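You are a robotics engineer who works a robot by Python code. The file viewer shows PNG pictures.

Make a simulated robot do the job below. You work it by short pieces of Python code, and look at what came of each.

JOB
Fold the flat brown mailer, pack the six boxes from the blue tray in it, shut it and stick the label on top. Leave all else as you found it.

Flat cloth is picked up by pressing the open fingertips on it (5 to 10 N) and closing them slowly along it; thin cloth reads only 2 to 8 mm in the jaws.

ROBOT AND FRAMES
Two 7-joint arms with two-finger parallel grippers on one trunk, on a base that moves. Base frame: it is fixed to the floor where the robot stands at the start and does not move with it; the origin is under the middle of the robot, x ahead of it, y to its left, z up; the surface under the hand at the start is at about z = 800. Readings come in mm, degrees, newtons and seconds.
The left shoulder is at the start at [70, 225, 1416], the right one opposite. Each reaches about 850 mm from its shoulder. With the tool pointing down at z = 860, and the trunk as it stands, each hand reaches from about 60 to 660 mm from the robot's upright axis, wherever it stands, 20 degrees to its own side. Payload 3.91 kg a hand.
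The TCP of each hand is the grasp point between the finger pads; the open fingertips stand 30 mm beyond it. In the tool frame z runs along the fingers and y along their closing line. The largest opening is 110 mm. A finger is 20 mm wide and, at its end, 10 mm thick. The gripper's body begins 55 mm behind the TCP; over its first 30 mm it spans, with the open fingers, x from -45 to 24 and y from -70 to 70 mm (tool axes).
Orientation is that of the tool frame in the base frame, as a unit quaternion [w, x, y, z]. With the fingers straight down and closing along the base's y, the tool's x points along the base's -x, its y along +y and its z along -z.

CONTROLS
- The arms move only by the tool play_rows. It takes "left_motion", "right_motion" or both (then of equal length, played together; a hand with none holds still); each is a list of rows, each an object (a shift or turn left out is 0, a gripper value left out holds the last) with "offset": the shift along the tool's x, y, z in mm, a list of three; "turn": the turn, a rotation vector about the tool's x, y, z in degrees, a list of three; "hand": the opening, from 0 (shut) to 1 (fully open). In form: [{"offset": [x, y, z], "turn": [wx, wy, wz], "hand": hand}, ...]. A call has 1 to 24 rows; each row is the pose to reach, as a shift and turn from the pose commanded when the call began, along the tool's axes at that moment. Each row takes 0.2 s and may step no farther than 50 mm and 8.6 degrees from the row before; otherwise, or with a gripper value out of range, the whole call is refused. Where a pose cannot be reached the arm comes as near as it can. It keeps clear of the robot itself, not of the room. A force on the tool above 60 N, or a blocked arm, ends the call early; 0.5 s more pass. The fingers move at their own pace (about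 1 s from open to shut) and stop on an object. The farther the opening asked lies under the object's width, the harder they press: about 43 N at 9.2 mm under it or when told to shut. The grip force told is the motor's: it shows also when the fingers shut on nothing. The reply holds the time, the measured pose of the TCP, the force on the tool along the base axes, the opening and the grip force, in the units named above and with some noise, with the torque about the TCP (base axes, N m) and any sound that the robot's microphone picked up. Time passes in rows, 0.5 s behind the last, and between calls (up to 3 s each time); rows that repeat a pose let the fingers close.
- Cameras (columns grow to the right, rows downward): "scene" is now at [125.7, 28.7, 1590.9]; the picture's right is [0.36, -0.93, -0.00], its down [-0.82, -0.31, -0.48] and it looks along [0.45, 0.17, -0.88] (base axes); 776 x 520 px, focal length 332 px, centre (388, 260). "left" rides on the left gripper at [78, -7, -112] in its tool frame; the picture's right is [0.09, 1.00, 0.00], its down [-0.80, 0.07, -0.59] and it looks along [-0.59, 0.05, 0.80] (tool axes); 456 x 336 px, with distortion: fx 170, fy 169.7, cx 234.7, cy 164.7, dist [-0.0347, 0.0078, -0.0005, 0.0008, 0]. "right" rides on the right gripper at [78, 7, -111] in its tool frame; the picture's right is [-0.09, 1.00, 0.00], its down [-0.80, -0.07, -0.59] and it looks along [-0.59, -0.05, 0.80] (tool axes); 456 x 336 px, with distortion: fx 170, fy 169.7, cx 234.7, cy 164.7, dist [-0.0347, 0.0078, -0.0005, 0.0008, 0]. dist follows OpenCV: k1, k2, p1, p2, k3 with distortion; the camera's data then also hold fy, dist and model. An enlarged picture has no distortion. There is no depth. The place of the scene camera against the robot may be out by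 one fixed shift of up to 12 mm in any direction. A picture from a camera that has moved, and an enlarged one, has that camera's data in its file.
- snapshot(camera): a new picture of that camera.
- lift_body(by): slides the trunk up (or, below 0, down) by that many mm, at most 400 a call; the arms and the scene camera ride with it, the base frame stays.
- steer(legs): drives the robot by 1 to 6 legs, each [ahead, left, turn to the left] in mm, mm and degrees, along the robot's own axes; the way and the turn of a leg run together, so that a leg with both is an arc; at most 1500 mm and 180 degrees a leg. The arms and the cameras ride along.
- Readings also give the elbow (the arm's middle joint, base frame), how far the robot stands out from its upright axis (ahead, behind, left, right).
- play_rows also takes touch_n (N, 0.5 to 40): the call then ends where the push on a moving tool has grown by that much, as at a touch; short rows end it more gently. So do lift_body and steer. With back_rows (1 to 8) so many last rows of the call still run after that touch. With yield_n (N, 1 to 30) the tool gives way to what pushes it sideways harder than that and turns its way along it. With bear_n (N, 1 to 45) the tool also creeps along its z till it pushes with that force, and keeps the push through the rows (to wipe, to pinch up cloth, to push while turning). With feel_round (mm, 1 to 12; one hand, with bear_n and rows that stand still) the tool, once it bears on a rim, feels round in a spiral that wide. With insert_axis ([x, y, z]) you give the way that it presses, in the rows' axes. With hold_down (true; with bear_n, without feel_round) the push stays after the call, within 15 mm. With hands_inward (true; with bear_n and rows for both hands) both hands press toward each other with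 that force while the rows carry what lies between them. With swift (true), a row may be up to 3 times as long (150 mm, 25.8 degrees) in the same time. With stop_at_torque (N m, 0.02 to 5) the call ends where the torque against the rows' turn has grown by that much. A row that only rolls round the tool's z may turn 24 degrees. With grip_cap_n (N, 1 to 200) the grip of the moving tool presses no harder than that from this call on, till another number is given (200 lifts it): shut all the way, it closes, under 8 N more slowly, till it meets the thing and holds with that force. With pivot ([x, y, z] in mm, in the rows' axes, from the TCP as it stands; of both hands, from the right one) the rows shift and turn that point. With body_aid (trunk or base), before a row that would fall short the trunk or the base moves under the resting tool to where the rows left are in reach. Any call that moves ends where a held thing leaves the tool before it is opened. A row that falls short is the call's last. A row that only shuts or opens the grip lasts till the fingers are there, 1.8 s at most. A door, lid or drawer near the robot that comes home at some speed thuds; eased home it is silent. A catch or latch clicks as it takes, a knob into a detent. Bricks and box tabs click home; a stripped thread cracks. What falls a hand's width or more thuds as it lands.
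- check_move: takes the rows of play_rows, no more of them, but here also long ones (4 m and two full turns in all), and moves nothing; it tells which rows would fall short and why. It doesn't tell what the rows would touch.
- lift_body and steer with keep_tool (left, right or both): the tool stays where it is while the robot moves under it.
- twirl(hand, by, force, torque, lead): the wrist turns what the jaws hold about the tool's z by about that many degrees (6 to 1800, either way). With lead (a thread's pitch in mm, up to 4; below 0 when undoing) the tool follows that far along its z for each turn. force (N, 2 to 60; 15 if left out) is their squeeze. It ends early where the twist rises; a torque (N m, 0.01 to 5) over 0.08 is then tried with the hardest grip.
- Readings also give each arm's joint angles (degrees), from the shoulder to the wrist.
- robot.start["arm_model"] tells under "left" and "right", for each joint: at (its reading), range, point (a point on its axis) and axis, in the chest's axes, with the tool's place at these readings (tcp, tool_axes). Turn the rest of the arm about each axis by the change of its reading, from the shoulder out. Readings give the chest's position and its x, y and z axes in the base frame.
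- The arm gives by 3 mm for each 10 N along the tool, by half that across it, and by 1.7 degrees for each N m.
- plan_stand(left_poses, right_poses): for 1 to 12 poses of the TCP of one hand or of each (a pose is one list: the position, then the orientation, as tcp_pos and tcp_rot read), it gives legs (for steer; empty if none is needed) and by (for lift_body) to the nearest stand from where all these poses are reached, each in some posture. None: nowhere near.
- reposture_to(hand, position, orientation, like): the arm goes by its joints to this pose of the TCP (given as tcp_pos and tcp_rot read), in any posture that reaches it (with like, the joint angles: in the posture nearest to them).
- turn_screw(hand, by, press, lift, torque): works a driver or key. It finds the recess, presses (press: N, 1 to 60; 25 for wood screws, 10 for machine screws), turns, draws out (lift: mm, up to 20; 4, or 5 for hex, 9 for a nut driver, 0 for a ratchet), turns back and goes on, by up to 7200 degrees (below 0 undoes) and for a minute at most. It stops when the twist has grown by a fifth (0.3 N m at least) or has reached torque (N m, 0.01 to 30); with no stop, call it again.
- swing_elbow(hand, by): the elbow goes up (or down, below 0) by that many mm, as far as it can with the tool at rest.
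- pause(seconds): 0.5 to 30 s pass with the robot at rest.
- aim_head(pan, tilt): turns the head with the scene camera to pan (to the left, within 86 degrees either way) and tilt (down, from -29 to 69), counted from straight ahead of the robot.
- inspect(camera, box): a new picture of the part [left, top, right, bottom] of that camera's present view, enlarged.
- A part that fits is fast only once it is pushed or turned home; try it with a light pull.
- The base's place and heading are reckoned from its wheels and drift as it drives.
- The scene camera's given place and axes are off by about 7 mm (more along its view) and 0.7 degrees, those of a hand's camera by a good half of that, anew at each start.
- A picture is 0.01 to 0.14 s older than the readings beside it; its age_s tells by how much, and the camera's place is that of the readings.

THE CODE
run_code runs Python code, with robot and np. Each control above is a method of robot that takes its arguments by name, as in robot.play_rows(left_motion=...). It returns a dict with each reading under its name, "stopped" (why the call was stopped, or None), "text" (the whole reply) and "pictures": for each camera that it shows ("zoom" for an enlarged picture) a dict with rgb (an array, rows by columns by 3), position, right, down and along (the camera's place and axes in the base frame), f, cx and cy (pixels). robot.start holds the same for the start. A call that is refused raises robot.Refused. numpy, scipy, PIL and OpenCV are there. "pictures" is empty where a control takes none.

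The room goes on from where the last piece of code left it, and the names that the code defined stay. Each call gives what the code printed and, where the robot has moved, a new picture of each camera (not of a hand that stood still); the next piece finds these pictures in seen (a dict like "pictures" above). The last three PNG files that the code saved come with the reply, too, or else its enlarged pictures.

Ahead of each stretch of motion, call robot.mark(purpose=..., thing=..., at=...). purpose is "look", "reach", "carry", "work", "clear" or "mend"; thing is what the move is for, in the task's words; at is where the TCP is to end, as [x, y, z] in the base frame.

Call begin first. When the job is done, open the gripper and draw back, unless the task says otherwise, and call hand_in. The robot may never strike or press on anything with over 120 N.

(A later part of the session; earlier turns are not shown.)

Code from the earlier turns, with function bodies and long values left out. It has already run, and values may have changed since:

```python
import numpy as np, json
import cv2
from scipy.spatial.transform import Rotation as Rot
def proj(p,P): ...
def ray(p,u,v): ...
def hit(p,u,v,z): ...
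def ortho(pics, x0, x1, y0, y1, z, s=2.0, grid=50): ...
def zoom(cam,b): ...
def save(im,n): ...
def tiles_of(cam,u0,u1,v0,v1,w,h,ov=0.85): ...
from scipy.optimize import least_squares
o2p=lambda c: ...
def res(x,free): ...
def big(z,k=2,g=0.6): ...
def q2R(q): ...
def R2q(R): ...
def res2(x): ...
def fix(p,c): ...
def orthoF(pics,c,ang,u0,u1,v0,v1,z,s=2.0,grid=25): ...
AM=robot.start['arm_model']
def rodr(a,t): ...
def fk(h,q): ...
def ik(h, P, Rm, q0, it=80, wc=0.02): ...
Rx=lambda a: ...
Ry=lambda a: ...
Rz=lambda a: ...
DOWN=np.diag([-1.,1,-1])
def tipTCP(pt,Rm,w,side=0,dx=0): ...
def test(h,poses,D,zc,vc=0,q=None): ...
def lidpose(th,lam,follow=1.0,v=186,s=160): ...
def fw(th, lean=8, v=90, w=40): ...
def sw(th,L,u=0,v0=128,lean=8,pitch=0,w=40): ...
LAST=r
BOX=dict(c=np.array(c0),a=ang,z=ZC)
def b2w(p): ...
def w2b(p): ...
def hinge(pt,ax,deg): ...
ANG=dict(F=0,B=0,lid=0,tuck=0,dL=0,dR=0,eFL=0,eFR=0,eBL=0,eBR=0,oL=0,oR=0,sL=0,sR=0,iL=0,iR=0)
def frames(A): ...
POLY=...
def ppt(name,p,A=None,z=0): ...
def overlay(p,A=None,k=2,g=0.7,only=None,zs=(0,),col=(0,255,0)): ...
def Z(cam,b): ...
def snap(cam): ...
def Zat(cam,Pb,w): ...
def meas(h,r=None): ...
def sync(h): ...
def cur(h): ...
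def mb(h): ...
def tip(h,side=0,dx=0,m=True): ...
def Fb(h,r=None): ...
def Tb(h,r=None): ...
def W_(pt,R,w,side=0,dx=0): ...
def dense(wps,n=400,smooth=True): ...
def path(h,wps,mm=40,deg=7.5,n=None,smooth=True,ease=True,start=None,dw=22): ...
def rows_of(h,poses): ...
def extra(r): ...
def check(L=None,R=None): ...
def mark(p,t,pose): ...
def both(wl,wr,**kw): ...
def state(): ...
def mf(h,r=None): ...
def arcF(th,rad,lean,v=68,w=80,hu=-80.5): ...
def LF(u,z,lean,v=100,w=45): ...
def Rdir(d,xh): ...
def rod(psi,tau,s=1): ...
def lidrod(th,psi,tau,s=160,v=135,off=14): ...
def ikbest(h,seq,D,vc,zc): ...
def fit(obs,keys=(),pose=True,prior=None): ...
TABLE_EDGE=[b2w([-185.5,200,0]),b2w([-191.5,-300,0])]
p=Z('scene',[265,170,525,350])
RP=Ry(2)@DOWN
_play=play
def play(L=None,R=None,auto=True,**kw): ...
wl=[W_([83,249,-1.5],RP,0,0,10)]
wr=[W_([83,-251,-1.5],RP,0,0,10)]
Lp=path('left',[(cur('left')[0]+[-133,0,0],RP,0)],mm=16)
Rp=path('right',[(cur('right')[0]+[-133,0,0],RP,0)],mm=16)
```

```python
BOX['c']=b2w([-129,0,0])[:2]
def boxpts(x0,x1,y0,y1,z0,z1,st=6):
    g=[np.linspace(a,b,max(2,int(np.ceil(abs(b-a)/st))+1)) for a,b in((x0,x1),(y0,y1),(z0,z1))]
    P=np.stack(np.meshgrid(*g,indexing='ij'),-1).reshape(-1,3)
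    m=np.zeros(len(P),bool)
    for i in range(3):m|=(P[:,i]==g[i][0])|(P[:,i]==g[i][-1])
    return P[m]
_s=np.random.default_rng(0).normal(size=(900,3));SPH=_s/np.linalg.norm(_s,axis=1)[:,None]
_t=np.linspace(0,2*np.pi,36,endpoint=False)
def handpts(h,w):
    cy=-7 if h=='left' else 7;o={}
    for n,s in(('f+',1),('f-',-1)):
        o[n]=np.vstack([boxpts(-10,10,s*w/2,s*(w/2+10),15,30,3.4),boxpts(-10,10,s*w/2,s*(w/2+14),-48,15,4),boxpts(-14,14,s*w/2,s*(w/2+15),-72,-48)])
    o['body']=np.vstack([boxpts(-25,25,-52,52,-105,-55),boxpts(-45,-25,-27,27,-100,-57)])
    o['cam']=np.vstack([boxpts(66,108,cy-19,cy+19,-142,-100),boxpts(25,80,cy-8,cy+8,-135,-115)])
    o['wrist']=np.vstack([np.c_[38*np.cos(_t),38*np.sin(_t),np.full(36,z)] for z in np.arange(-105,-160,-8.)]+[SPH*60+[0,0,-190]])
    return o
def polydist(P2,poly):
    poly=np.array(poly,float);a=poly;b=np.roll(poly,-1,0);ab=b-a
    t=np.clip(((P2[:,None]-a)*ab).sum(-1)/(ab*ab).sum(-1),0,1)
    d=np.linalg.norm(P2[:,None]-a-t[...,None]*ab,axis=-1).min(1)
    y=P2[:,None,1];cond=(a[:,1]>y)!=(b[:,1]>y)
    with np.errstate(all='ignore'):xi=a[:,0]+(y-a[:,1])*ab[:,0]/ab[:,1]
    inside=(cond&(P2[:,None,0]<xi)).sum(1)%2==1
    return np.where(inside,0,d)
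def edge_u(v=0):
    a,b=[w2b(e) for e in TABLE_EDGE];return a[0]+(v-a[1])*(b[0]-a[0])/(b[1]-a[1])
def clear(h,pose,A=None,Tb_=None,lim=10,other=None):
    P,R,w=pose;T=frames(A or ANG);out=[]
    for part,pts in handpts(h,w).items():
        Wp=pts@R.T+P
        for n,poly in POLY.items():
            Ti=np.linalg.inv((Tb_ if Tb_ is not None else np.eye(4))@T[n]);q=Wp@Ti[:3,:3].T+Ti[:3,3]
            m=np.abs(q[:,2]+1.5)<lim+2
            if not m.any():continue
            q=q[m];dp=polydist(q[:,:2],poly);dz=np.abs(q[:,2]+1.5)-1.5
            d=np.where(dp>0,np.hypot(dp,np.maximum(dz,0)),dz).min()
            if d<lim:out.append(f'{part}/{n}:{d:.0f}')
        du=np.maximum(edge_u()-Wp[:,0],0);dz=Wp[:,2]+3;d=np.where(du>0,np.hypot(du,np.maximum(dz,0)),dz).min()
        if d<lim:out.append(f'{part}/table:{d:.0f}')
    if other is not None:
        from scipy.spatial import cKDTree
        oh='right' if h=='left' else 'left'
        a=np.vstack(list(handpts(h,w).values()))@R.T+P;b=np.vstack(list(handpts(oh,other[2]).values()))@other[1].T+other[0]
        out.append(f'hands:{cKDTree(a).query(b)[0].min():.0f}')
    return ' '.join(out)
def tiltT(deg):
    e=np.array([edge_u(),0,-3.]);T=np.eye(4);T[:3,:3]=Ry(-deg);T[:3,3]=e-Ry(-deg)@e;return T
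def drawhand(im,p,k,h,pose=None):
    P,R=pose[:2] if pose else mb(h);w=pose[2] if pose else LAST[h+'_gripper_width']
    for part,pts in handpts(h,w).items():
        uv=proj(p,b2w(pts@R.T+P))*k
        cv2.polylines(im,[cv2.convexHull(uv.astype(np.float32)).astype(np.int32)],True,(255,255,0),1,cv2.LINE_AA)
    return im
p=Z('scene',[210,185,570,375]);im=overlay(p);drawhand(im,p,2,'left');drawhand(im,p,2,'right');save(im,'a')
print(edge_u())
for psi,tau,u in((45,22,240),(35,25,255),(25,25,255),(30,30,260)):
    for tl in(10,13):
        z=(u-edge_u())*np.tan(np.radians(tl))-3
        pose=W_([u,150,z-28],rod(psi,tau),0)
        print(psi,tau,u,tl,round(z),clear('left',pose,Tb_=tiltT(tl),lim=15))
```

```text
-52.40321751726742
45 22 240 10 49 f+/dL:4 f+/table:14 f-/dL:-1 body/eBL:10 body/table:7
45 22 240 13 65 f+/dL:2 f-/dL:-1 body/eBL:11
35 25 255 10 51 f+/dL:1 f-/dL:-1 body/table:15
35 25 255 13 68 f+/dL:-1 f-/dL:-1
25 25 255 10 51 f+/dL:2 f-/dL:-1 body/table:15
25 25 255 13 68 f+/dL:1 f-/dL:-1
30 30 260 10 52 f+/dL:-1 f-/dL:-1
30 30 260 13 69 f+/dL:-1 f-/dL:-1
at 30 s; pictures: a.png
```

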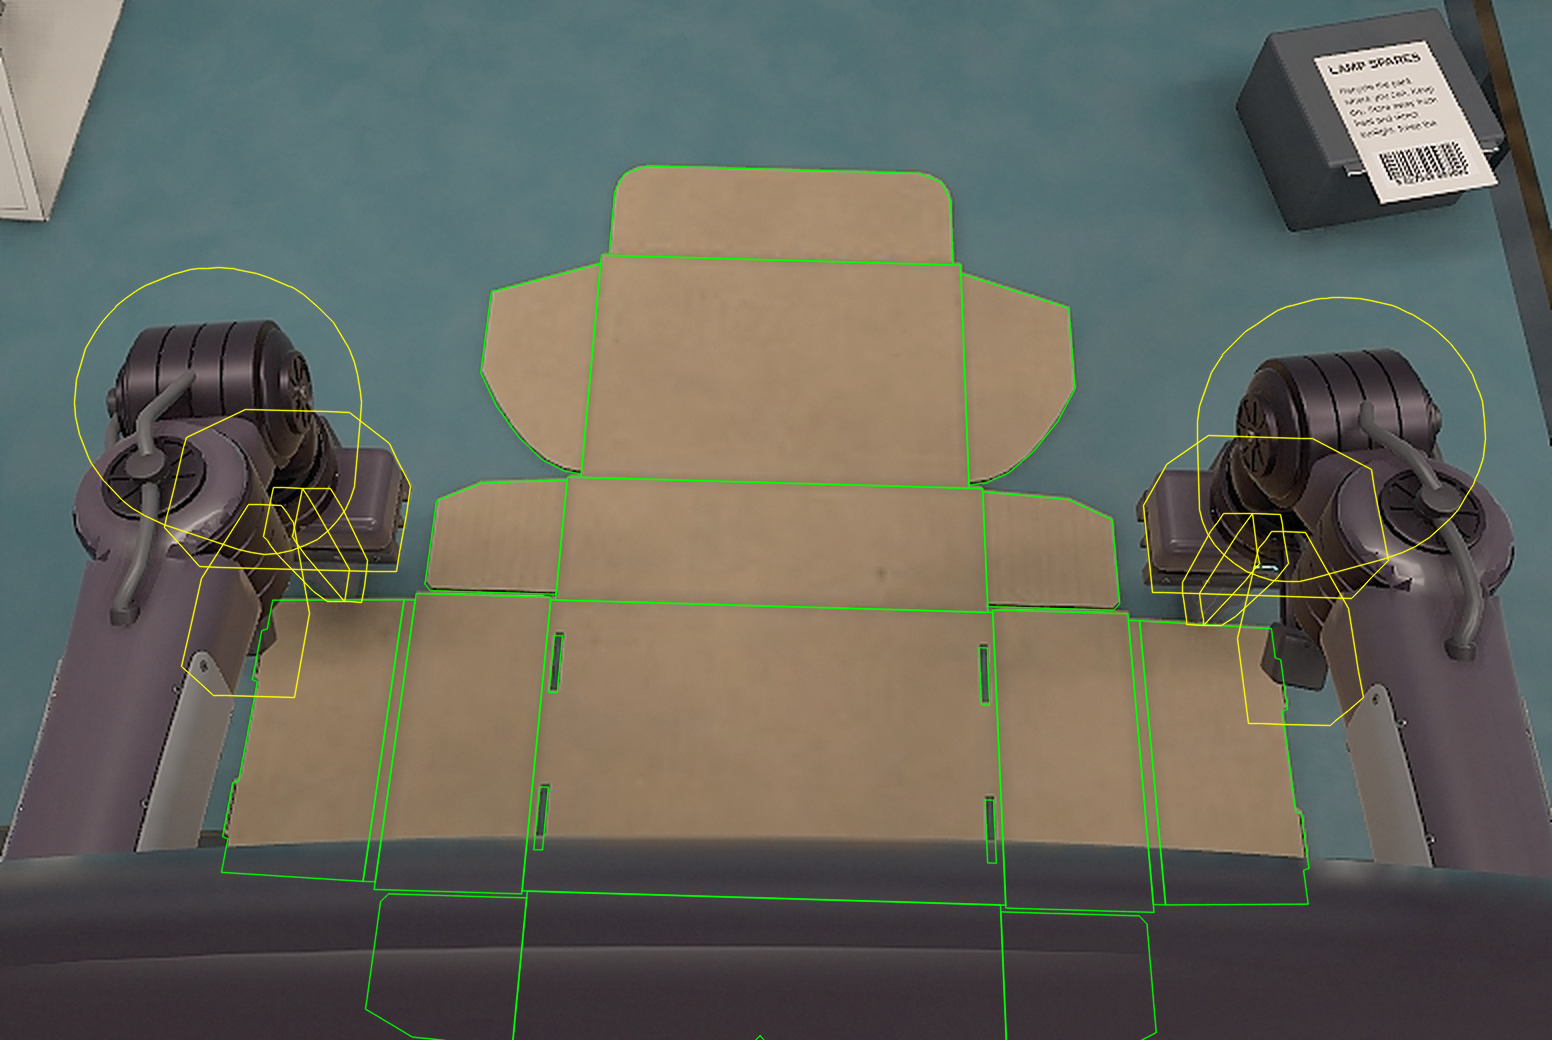

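```python
def handpts(h,w):
    cy=-7 if h=='left' else 7;o={}
    for n,s in(('f+',1),('f-',-1)):
        o[n]=np.vstack([boxpts(-10,10,s*w/2,s*(w/2+10),15,30,3.4),boxpts(-10,10,s*w/2,s*(w/2+14),-48,15,4),boxpts(-14,14,s*w/2,s*(w/2+15),-72,-48)])
    o['body']=np.vstack([boxpts(-25,25,-51,51,-105,-55),boxpts(-45,-25,-25,25,-100,-57)])
    o['cam']=np.vstack([boxpts(66,100,cy-16,cy+16,-136,-101),boxpts(25,80,cy-8,cy+8,-135,-115)])
    o['wrist']=np.vstack([np.c_[36*np.cos(_t),36*np.sin(_t),np.full(36,z)] for z in np.arange(-105,-160,-8.)]+[SPH*49+[0,0,-190]])
    return o
def lidrod(th,psi,tau,s=172,off=17,ins=42):
    t=np.radians(th);R=rod(psi,tau)
    pt=np.array([81.5+s*np.cos(t)+off*np.sin(t),186,-1.5+s*np.sin(t)-off*np.cos(t)])
    return W_(pt+R[:,2]*ins,R,0)
LS=[(19,30,20),(32,28,12),(50,22,5),(70,16,5),(90,14,10),(110,16,14),(128,18,18)]
RHB=W_([8,-55,0],Ry(-32)@DOWN,70,0,10)
for th,ps,ta in LS:
    A=dict(ANG,B=th-4)
    if th>60:A.update(B=th-10,lid=10)
    print(th,clear('left',lidrod(th,ps,ta),A,other=RHB),'|',clear('right',RHB,A,lim=30))
pre=lidrod(18,30,20,ins=-22)
print(clear('left',pre,Tb_=tiltT(13),lim=15),'|',clear('left',lidrod(18,30,20),Tb_=tiltT(13),lim=15),'|',clear('left',pre,lim=15))
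def sh(ps,d): return [(P+np.array(d),R,w) for P,R,w in ps]
for du in(60,75):
    Lp=path('left',sh([W_([110,255,35],Ry(-5)@DOWN,0),pre]+[lidrod(*x) for x in LS],[du,0,0]))
    check(Lp)
    check(None,path('right',sh([W_([40,-200,35],DOWN,0),W_([-125,-55,5],Ry(-5)@DOWN,70),W_([-125,-55,-22],Ry(-5)@DOWN,70),RHB],[du,0,0])))
```

```text
19 f+/dL:-1 f-/dL:-1 body/table:8 hands:243 | f+/base:0 f+/table:3 f-/base:0 f-/oR:28 f-/table:3
32 f+/dL:-1 f-/dL:-1 hands:247 | f+/base:0 f+/table:3 f-/base:0 f-/oR:28 f-/table:3
50 f+/dL:-1 f-/dL:-1 hands:252 | f+/base:0 f+/table:3 f-/base:0 f-/oR:28 f-/table:3
70 f+/dL:-1 f-/dL:-1 hands:227 | f+/base:0 f+/table:3 f-/base:0 f-/oR:28 f-/table:3
90 f+/dL:-1 f-/dL:-1 hands:193 | f+/base:0 f+/table:3 f-/base:0 f-/oR:28 f-/table:3
110 f+/dL:-1 f-/dL:-1 hands:166 | f+/base:0 f+/table:3 f-/base:0 f-/oR:28 f-/table:3
128 f+/dL:-1 f-/dL:-1 hands:148 | f+/base:0 f+/table:3 f-/base:0 f-/oR:28 f-/table:3 body/lid:1 body/dR:23 wrist/lid:-1 wrist/tuck:-1
f-/dL:14 | f+/table:15 f-/dL:10 body/table:5 | 
check 24 rows: left hand would fall short: row 12, 13, 14, 15, 16, 17, 20, 21, 22, 23, 24 (row 12: the arm is stretched; short by 4.0 mm and 2.0 degrees; another posture of the arm reaches the last pose; with body_aid the robot looks for a place from which the rows are in reach)
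check 14 rows: every row is in reach
check 24 rows: left hand would fall short: row 12, 13, 14, 15, 16, 17, 20, 21, 22, 23, 24 (row 12: the arm is stretched; short by 8.0 mm and 5.0 degrees; another posture of the arm reaches the last pose; with body_aid the robot looks for a place from which the rows are in reach)
check 14 rows: every row is in reach
at 30 s; pictures: scene
```

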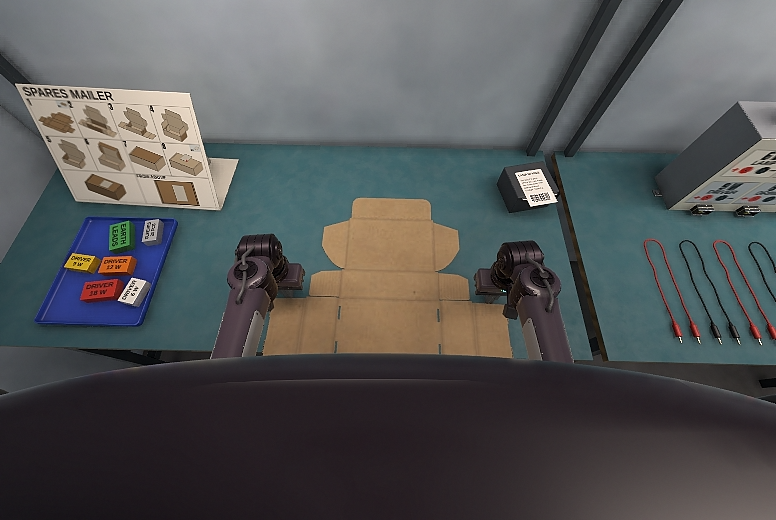

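```python
def ck(h,ps,tag=''):
    idx=np.unique(np.round(np.linspace(0,len(ps)-1,min(len(ps),24))).astype(int))
    print(tag,robot.check_move(**{h+'_motion':rows_of(h,[ps[i] for i in idx])})['text'][:230])
RHB=W_([5,-55,0],Ry(-40)@DOWN,70,0,10)
ears=[W_([120,215,110],rod(20,30),0),W_([105,180,45],rod(20,35),0),W_([25,140,42],rod(22,38),0),W_([28,100,42],rod(25,40),0)]
for d in([0,0,0],[40,0,0],[70,0,70],[90,0,100]):
    via=[W_([120,270,40],Ry(-25)@DOWN,0),W_([190,280,50],Rz(-15)@Ry(-55)@DOWN,0)]
    Lp=path('left',sh(via+[pre]+[lidrod(*x) for x in LS]+ears,d));ck('left',Lp,f'{d} L')
    ck('right',path('right',sh([W_([40,-200,35],DOWN,0),W_([-120,-55,5],Ry(-5)@DOWN,70),W_([-120,-55,-22],Ry(-5)@DOWN,70),RHB],d)),f'{d} R')
```

```text
[0, 0, 0] L left hand would fall short: row 13, 16, 17, 18, 19, 20, 21, 22, 23, 24 (row 13: the arm is stretched; short by 20.0 mm and 1.0 degrees; another posture of the arm reaches the last pose; with body_aid the robot looks for a place fr
[0, 0, 0] R every row is in reach
[40, 0, 0] L left hand would fall short: row 12, 13, 14, 16, 17, 18, 19, 20, 21, 22, 23, 24 (row 12: the arm is stretched; short by 4.0 mm and 2.0 degrees; another posture of the arm reaches the last pose; with body_aid the robot looks for a p
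[40, 0, 0] R every row is in reach
[70, 0, 70] L left hand would fall short: row 13, 16, 17, 18, 19, 20, 21, 22, 23, 24 (row 13: the arm is stretched; short by 7.0 mm and 0.0 degrees; another posture of the arm reaches the last pose; with body_aid the robot looks for a place fro
[70, 0, 70] R every row is in reach
[90, 0, 100] L every row is in reach
[90, 0, 100] R every row is in reach
at 30 s; pictures: scene
```

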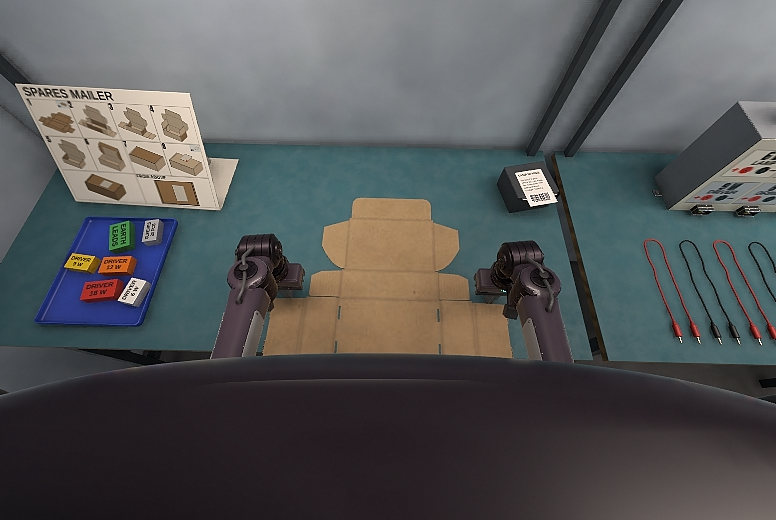

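```python
d=[90,0,100]
pre_hi=(pre[0]+[0,0,20],pre[1],0)
wl=[W_([105,255,35],Ry(-2)@DOWN,0)]+sh([W_([100,270,10],Ry(-28)@DOWN,0),W_([175,275,45],Rz(-15)@Ry(-55)@DOWN,0),pre_hi],d)
RPR=Ry(-5)@DOWN
wr=[W_([92,-240,35],DOWN,0)]+sh([W_([-120,-55,22],RPR,70)],d)
Lp,Rp=both(wl,wr)
ck('left',Lp+path('left',sh([lidrod(*x) for x in LS]+ears,d),start=Lp[-1]));ck('right',Rp)
mark('reach','mailer lid (left dust flap)',pre_hi)
play(Lp,Rp)
LAST=robot.steer(legs=[[-90,0,0]]);extra(LAST)
LAST=robot.lift_body(by=-100);extra(LAST);sync('left');sync('right');state()
p=Z('scene',[210,165,570,375]);im=overlay(p);drawhand(im,p,2,'left');drawhand(im,p,2,'right');save(im,'a')
```

```text
every row is in reach
 every row is in reach
  >> left joints allow a turn about the tool's z of: [200.0, -260.0] | right joints allow a turn about the tool's z of: [180.0, -270.0]
left tcp [316.9 230.4 175.3] tip [331. 206. 165.] dev [1.  2.1 2. ] [-0.1  0.1  0.1] w 0.0 g 32.8 F [-0.3  0.5  0.2] T [ 0.   -0.04  0.01] q [44, 12, 65, 10, -63, -58, 31]
right tcp [-32.8 -54.2 152.3] tip [-30.3 -54.1 122.4] dev [-0.2  0.8  0.4] [0.1 0.3 0.6] w 70.0 g 0.1 F [ 0.1 -0.4  0.6] T [0. 0. 0.] q [-16, 19, -41, 119, -1, -92, 46]
  chest [-312.1   -3.1  611.7] t 35.5
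left tcp [225.3 229.8  73.8] tip [239.5 205.4  63.5] dev [0. 0. 0.] [0. 0. 0.] w 0.0 g 33.4 F [-1.2  0.9  0.6] T [-0.   -0.02  0.03] q [44, 12, 65, 10, -63, -58, 31]
right tcp [-122.5  -56.1   52.5] tip [-120.1  -56.    22.6] dev [0. 0. 0.] [0. 0. 0.] w 70.0 g 0.1 F [-0.   0.1 -0.3] T [-0.02 -0.02 -0.04] q [-16, 19, -41, 119, -1, -92, 46]
  chest [-403.1   -5.6  512.8] t 38.9
at 39 s; pictures: scene, right, left, a.png
```

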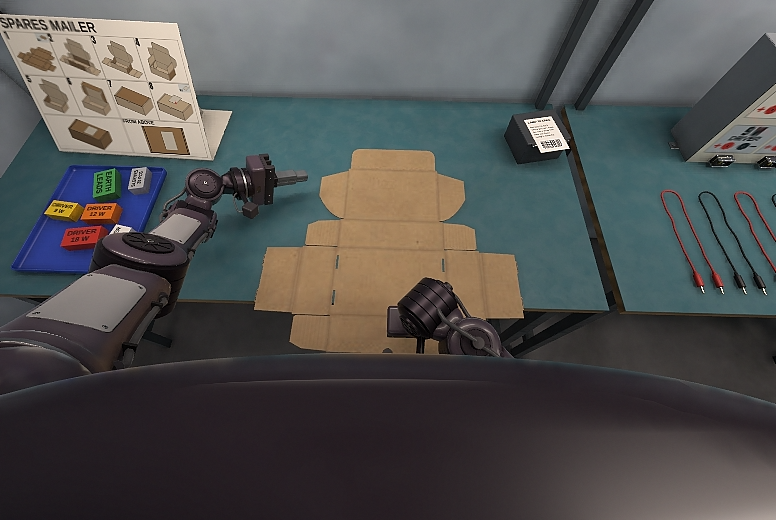

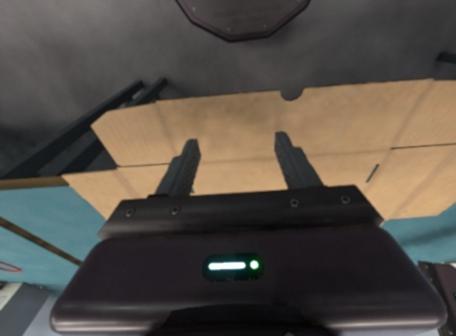

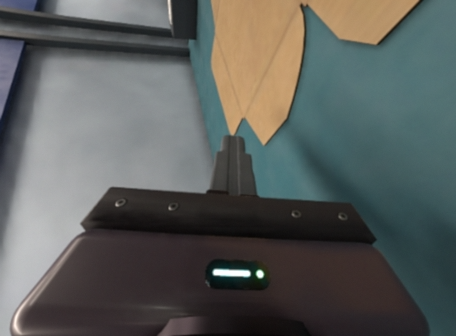

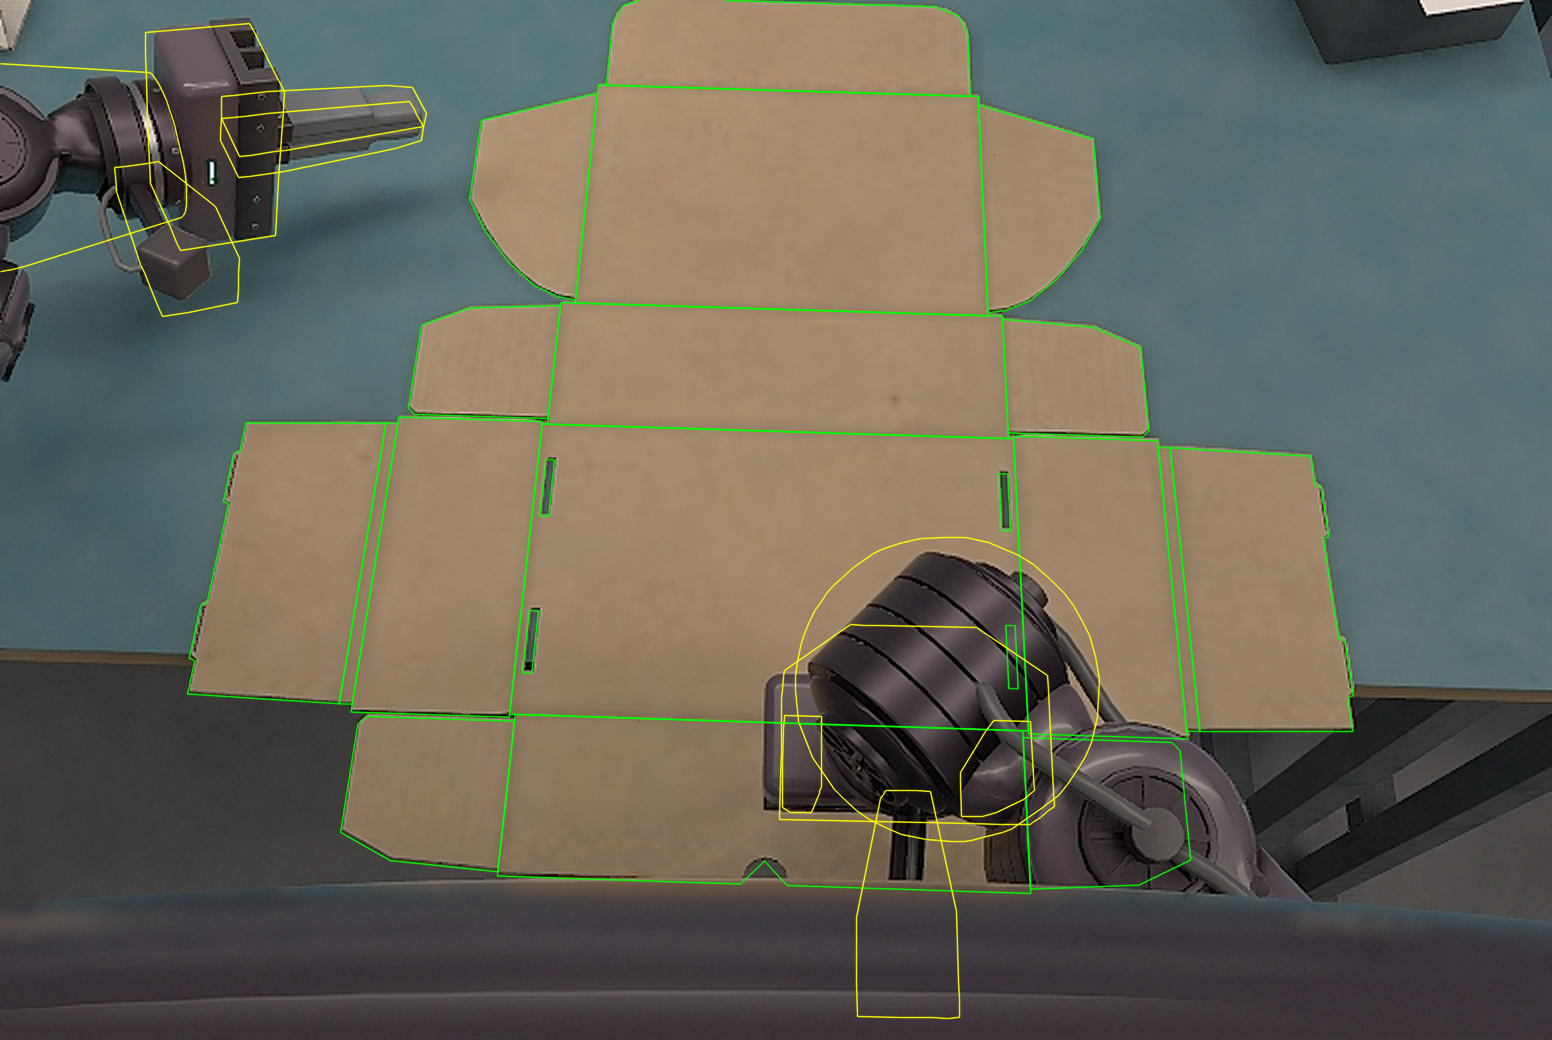

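```python
_hp=handpts
def handpts(h,w):
    o=_hp(h,w);o['body']=np.vstack([boxpts(-25,25,-56,56,-105,-55),boxpts(-45,-25,-25,25,-100,-57)]);return o
pre=lidrod(18.5,30,22,ins=-22);ins=lidrod(18.5,30,22)
print(clear('left',pre,lim=20),'|',clear('left',ins,Tb_=tiltT(13),lim=20),tipTCP([0,0,0],np.eye(3),0),ins[0]+ins[1][:,2]*30)
ck('left',path('left',[pre,ins]+[lidrod(*x) for x in LS[1:]]+ears))
wr=[W_([-120,-56,3],RPR,70),W_([-119,-56,-17],RPR,70)]
Rp=path('right',wr[:1],mm=12,ease=False)+path('right',wr[1:],mm=5,ease=False,start=wr[0])
Lp=path('left',[pre],n=len(Rp))
mark('work','flat brown mailer (tip its lid end up)',wr[-1])
play(Lp,Rp)
save(big(Z('left',[130,0,400,200]),3),'a')
```

```text
| f+/table:15 f-/dL:8 body/dL:20 body/table:4 [  0.   0. -30.] [269.4767088  152.27547957  21.22142184]
 left hand would fall short: row 7, 8, 9, 10, 11, 12, 13, 14, 15, 16, 17, 18, 19, 20, 21 (row 7: the arm would meet the robot's body; short by 17.0 mm and 2.0 degrees; another posture of the arm reaches the last pose; with body_aid
  >> left joints allow a turn about the tool's z of: [190.0, -260.0] | right joints allow a turn about the tool's z of: [200.0, -290.0]
left tcp [224.9 226.9  58.8] tip [238.9 202.9  47.5] dev [-1.  -0.8  2.4] [ 0.2 -0.2  0.1] w 0.0 g 33.2 F [-0.   1.   0.3] T [-0.01 -0.01  0.  ] q [43, 7, 73, 17, -55, -67, 21]
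right tcp [-120.9  -57.2   14. ] tip [-118.1  -57.1  -15.9] dev [ 0.7 -1.2  1.1] [ 0.1 -0.2 -0.2] w 70.0 g 0.3 F [ 0.7 -0.2  2.2] T [ 0.08 -0.09  0.01] q [-15, 20, -42, 113, 0, -85, 47]
  chest [-402.8   -5.7  513.3] t 40.7
at 41 s; pictures: scene, right, left, a.png
```

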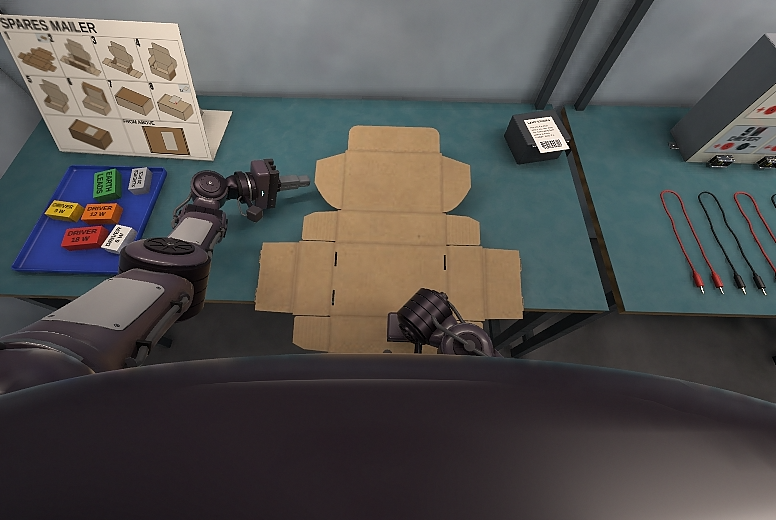

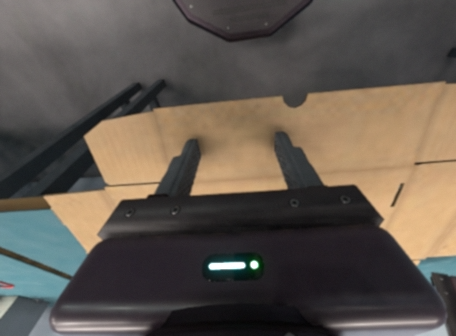

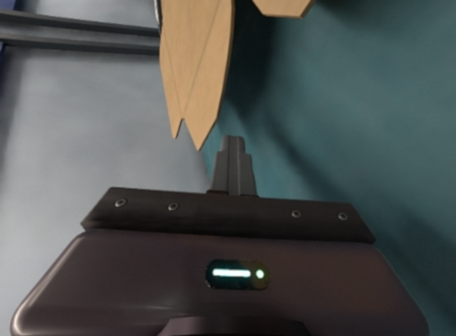

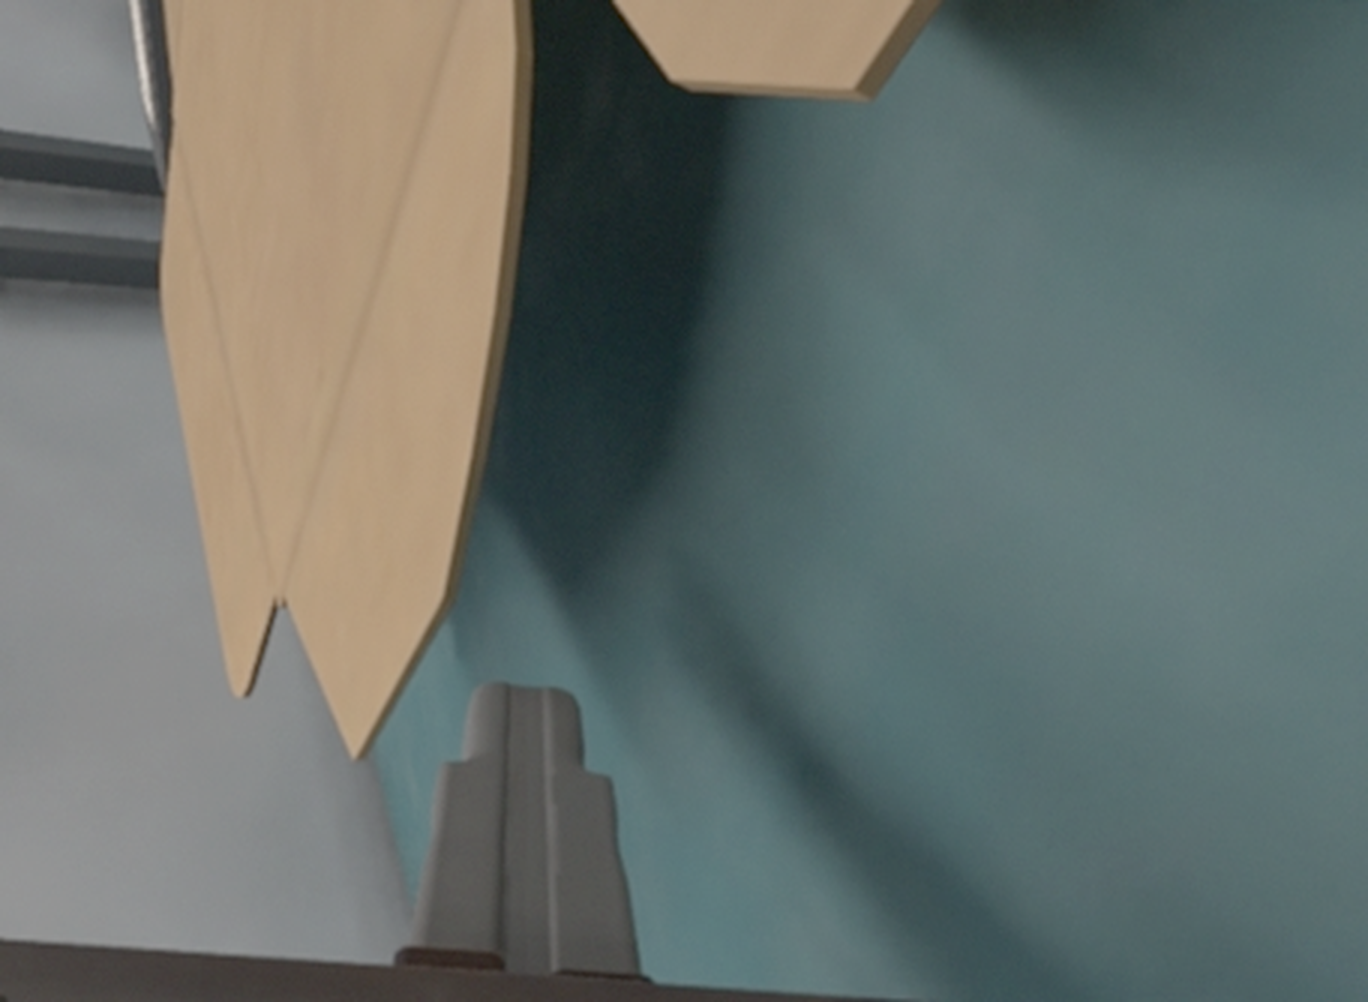

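```python
def chestT():
    return np.array(LAST['chest position']),np.array(LAST['chest axes']).T
def to_chest(pose):
    c,M=chestT();M=Rot.from_matrix(M).as_matrix();return M.T@(b2w(pose[0])-c),M.T@Rz(BOX['a'])@pose[1]
qL=np.array(LAST['left_joint angles'])
Pc,Rc_=to_chest(mb('left'));print(fk('left',qL)[0]-Pc)
def ikfix(h,P,Rm,q0,j,val):
    rg=np.array(AM[h]['range']);idx=[i for i in range(7) if i!=j]
    def f(x):
        q=np.zeros(7);q[idx]=x;q[j]=val;p,R,_,_=fk(h,q);return np.r_[(P-p),Rot.from_matrix(Rm@R.T).as_rotvec()*200]
    s=least_squares(f,np.clip(np.array(q0,float)[idx],rg[idx,0]+.1,rg[idx,1]-.1),bounds=(rg[idx,0],rg[idx,1]))
    q=np.zeros(7);q[idx]=s.x;q[j]=val;return q,np.linalg.norm(s.fun)
for name,pose in(('now',mb('left')),('ins',ins),('32',lidrod(32,28,12)),('50',lidrod(50,22,5)),('90',lidrod(90,14,10))):
    P,Rm=to_chest(pose);q=qL.copy();print(name)
    for j3 in(73,50,30,10,-10,-30,-50):
        q,e=ikfix('left',P,Rm,q,2,j3);print('   ',q.round().astype(int).tolist(),round(e,1),fk('left',q)[2][3].round().tolist())
```

```text
[-3.23382679 -0.50433449  1.58396028]
now
    [44, 8, 73, 14, -52, -66, 18] 0.0 [275.0, 286.0, -206.0]
    [46, 16, 50, 2, -62, -45, 33] 7.7 [279.0, 323.0, -186.0]
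    [47, 18, 30, 2, -68, -27, 44] 12.9 [285.0, 327.0, -177.0]
    [48, 19, 10, 5, -71, -10, 55] 14.7 [288.0, 325.0, -174.0]
    [48, 20, -10, 10, -70, 8, 66] 13.9 [288.0, 325.0, -174.0]
    [48, 22, -30, 14, -65, 25, 78] 10.3 [288.0, 328.0, -173.0]
    [50, 24, -50, 17, -56, 41, 92] 3.6 [289.0, 331.0, -169.0]
ins
    [48, 8, 73, 2, -30, -58, -1] 9.5 [289.0, 285.0, -191.0]
    [47, 10, 50, 2, -50, -42, 25] 21.8 [289.0, 292.0, -189.0]
    [48, 12, 30, 2, -58, -26, 40] 27.6 [293.0, 295.0, -182.0]
    [48, 13, 10, 5, -61, -10, 54] 29.9 [295.0, 293.0, -181.0]
    [48, 14, -10, 9, -61, 6, 67] 29.3 [295.0, 293.0, -180.0]
    [49, 15, -30, 12, -56, 22, 80] 25.8 [296.0, 294.0, -179.0]
    [50, 16, -50, 13, -47, 37, 95] 19.4 [299.0, 293.0, -176.0]
32
    [46, 10, 73, 2, -52, -59, 15] 12.4 [281.0, 294.0, -197.0]
    [46, 12, 50, 2, -65, -39, 34] 22.7 [284.0, 302.0, -191.0]
    [47, 14, 30, 2, -70, -21, 45] 26.6 [289.0, 305.0, -183.0]
    [47, 15, 10, 7, -71, -3, 56] 27.3 [290.0, 303.0, -183.0]
    [47, 16, -10, 11, -69, 15, 67] 25.4 [289.0, 304.0, -183.0]
    [47, 18, -30, 15, -62, 32, 79] 20.6 [289.0, 308.0, -181.0]
    [49, 20, -50, 17, -50, 48, 95] 12.2 [292.0, 310.0, -177.0]
50
    [45, 12, 73, 2, -74, -62, 33] 12.1 [276.0, 304.0, -198.0]
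    [46, 14, 50, 2, -81, -39, 44] 18.4 [281.0, 313.0, -189.0]
    [47, 16, 30, 2, -83, -20, 49] 20.3 [288.0, 317.0, -179.0]
    [47, 17, 10, 8, -84, 0, 57] 20.3 [288.0, 315.0, -180.0]
    [47, 19, -10, 13, -81, 19, 65] 18.2 [286.0, 317.0, -180.0]
    [47, 22, -30, 19, -74, 38, 75] 13.6 [284.0, 325.0, -179.0]
    [48, 24, -50, 24, -60, 55, 89] 4.7 [284.0, 334.0, -174.0]
90
    [47, 13, 73, 2, -84, -76, 43] 77.8 [279.0, 308.0, -193.0]
    [48, 15, 50, 2, -84, -53, 45] 92.2 [286.0, 313.0, -182.0]
    [49, 16, 30, 2, -84, -32, 49] 101.7 [293.0, 315.0, -174.0]
    [50, 17, 10, 2, -84, -10, 52] 106.2 [299.0, 313.0, -167.0]
    [20, 32, -10, 68, -80, 24, 92] 0.0 [172.0, 381.0, -232.0]
    [23, 44, -30, 74, -60, 39, 103] 0.0 [169.0, 426.0, -196.0]
    [30, 53, -50, 79, -39, 47, 118] 0.0 [173.0, 454.0, -159.0]
at 41 s; pictures: none, as the robot has not moved
```

```python
mark('reach','mailer lid (left dust flap)',cur('left'))
LAST=robot.lift_body(by=-70,keep_tool='both');extra(LAST);state()
for name,pose in(('now',mb('left')),):
    P,Rm=to_chest(pose);q=np.array(LAST['left_joint angles']);print(name)
    for j3 in(110,90,73,50,30,10,-10,-30,-50,-70):
        q,e=ikfix('left',P,Rm,q,2,j3);print('   ',q.round().astype(int).tolist(),round(e,1),fk('left',q)[2][3].round().tolist())
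print(LAST['left_elbow'],LAST['chest position'])
```

```text
left tcp [225.2 227.1  57.8] tip [239.2 203.1  46.5] dev [ 0.3  0.2 -1. ] [ 0.1 -0.1 -0. ] w 0.0 g 33.1 F [-0.6  0.2 -0.4] T [-0.01 -0.    0.05] q [46, 0, 76, 34, -77, -76, 47]
right tcp [-122.6  -55.7   13.5] tip [-119.8  -55.7  -16.4] dev [-1.   0.3  0.6] [ 0.1 -0.2 -0.1] w 70.0 g 0.1 F [-0.1 -0.1  1.7] T [ 0.05 -0.03 -0.06] q [-15, 19, -41, 124, -1, -96, 47]
  chest [-402.7   -6.5  444.7] t 42.3
now
    [56, -10, 110, 50, -73, -103, 29] 36.0 [310.0, 187.0, -170.0]
    [50, -8, 90, 44, -60, -90, 25] 0.0 [297.0, 200.0, -190.0]
    [45, 2, 73, 31, -76, -73, 47] 0.0 [282.0, 252.0, -206.0]
    [43, 10, 50, 26, -80, -50, 58] 0.0 [274.0, 288.0, -206.0]
    [42, 15, 30, 26, -80, -30, 65] 0.0 [270.0, 310.0, -202.0]
    [41, 20, 10, 29, -78, -11, 73] 0.0 [265.0, 328.0, -198.0]
    [40, 25, -10, 35, -73, 7, 84] 0.0 [258.0, 348.0, -194.0]
    [41, 32, -30, 43, -62, 23, 97] 0.0 [248.0, 375.0, -184.0]
    [44, 39, -50, 51, -45, 34, 113] 0.0 [242.0, 402.0, -165.0]
    [50, 44, -70, 56, -26, 40, 131] 0.0 [243.0, 420.0, -141.0]
[421.4, 537.5, 1042.4] [82.5, 378.1, 1247.1]
at 42 s; pictures: scene
```

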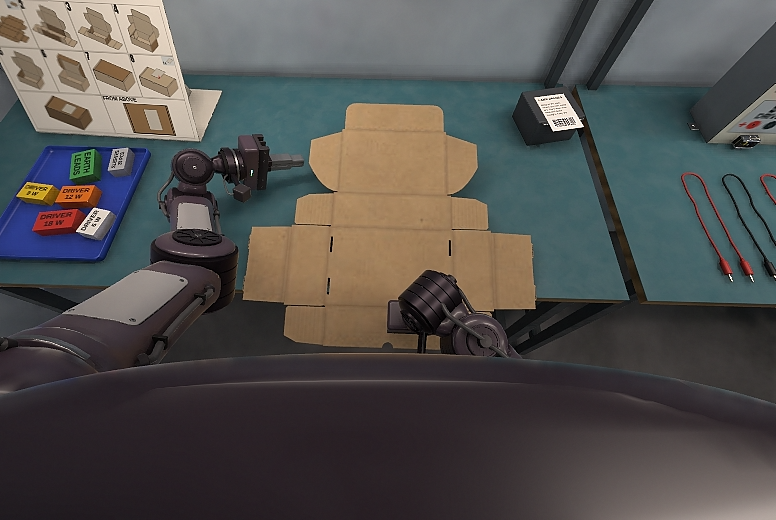

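```python
sync('left')
ck('left',path('left',[ins]+[lidrod(*x) for x in LS[1:]]+ears))
qa=np.array(LAST['left_joint angles']);P,Rm=to_chest(mb('left'))
sol={};q=qa.copy()
for j3 in(60,45,30,10,-10,-30,-45):
    q,e=ikfix('left',P,Rm,q,2,j3);sol[j3]=q.copy()
for a,b in((qa,sol[45]),(qa,sol[10]),(qa,sol[-45]),(sol[10],sol[-45])):
    dv=np.array([fk('left',a+(b-a)*t)[0]+fk('left',a+(b-a)*t)[1][:,2]*30-(P+Rm[:,2]*30) for t in np.linspace(0,1,11)])
    print(round(a[2]),round(b[2]),dv[5].round(),dv[:,2].min().round())
```

```text
every row is in reach
76 45 [ 8.  2. 10.] -0.0
76 10 [30. 11. 29.] -0.0
76 -45 [100.  72.  88.] -0.0
10 -45 [33. 25. 13.] -0.0
at 42 s; pictures: scene
```

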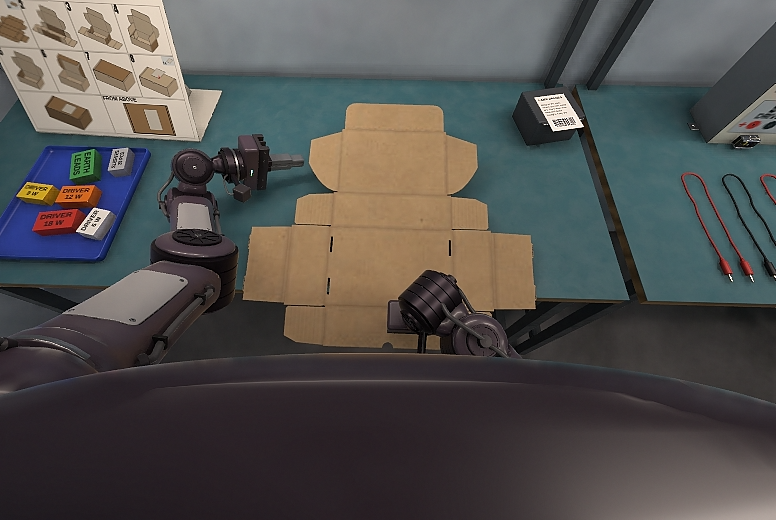

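```python
_frames=frames
ANG['tilt']=12.
def frames(A):
    T=_frames(A)
    if A.get('tilt',0)!=0:
        M=tiltT(A['tilt']);T={k:M@v for k,v in T.items()}
    return T
pL=Z('left',[130,0,400,200]);pS=Z('scene',[225,95,555,360])
save(overlay(pL,k=3),'a');save(overlay(pS),'b')
```

```text
at 42 s; pictures: a.png, b.png
```

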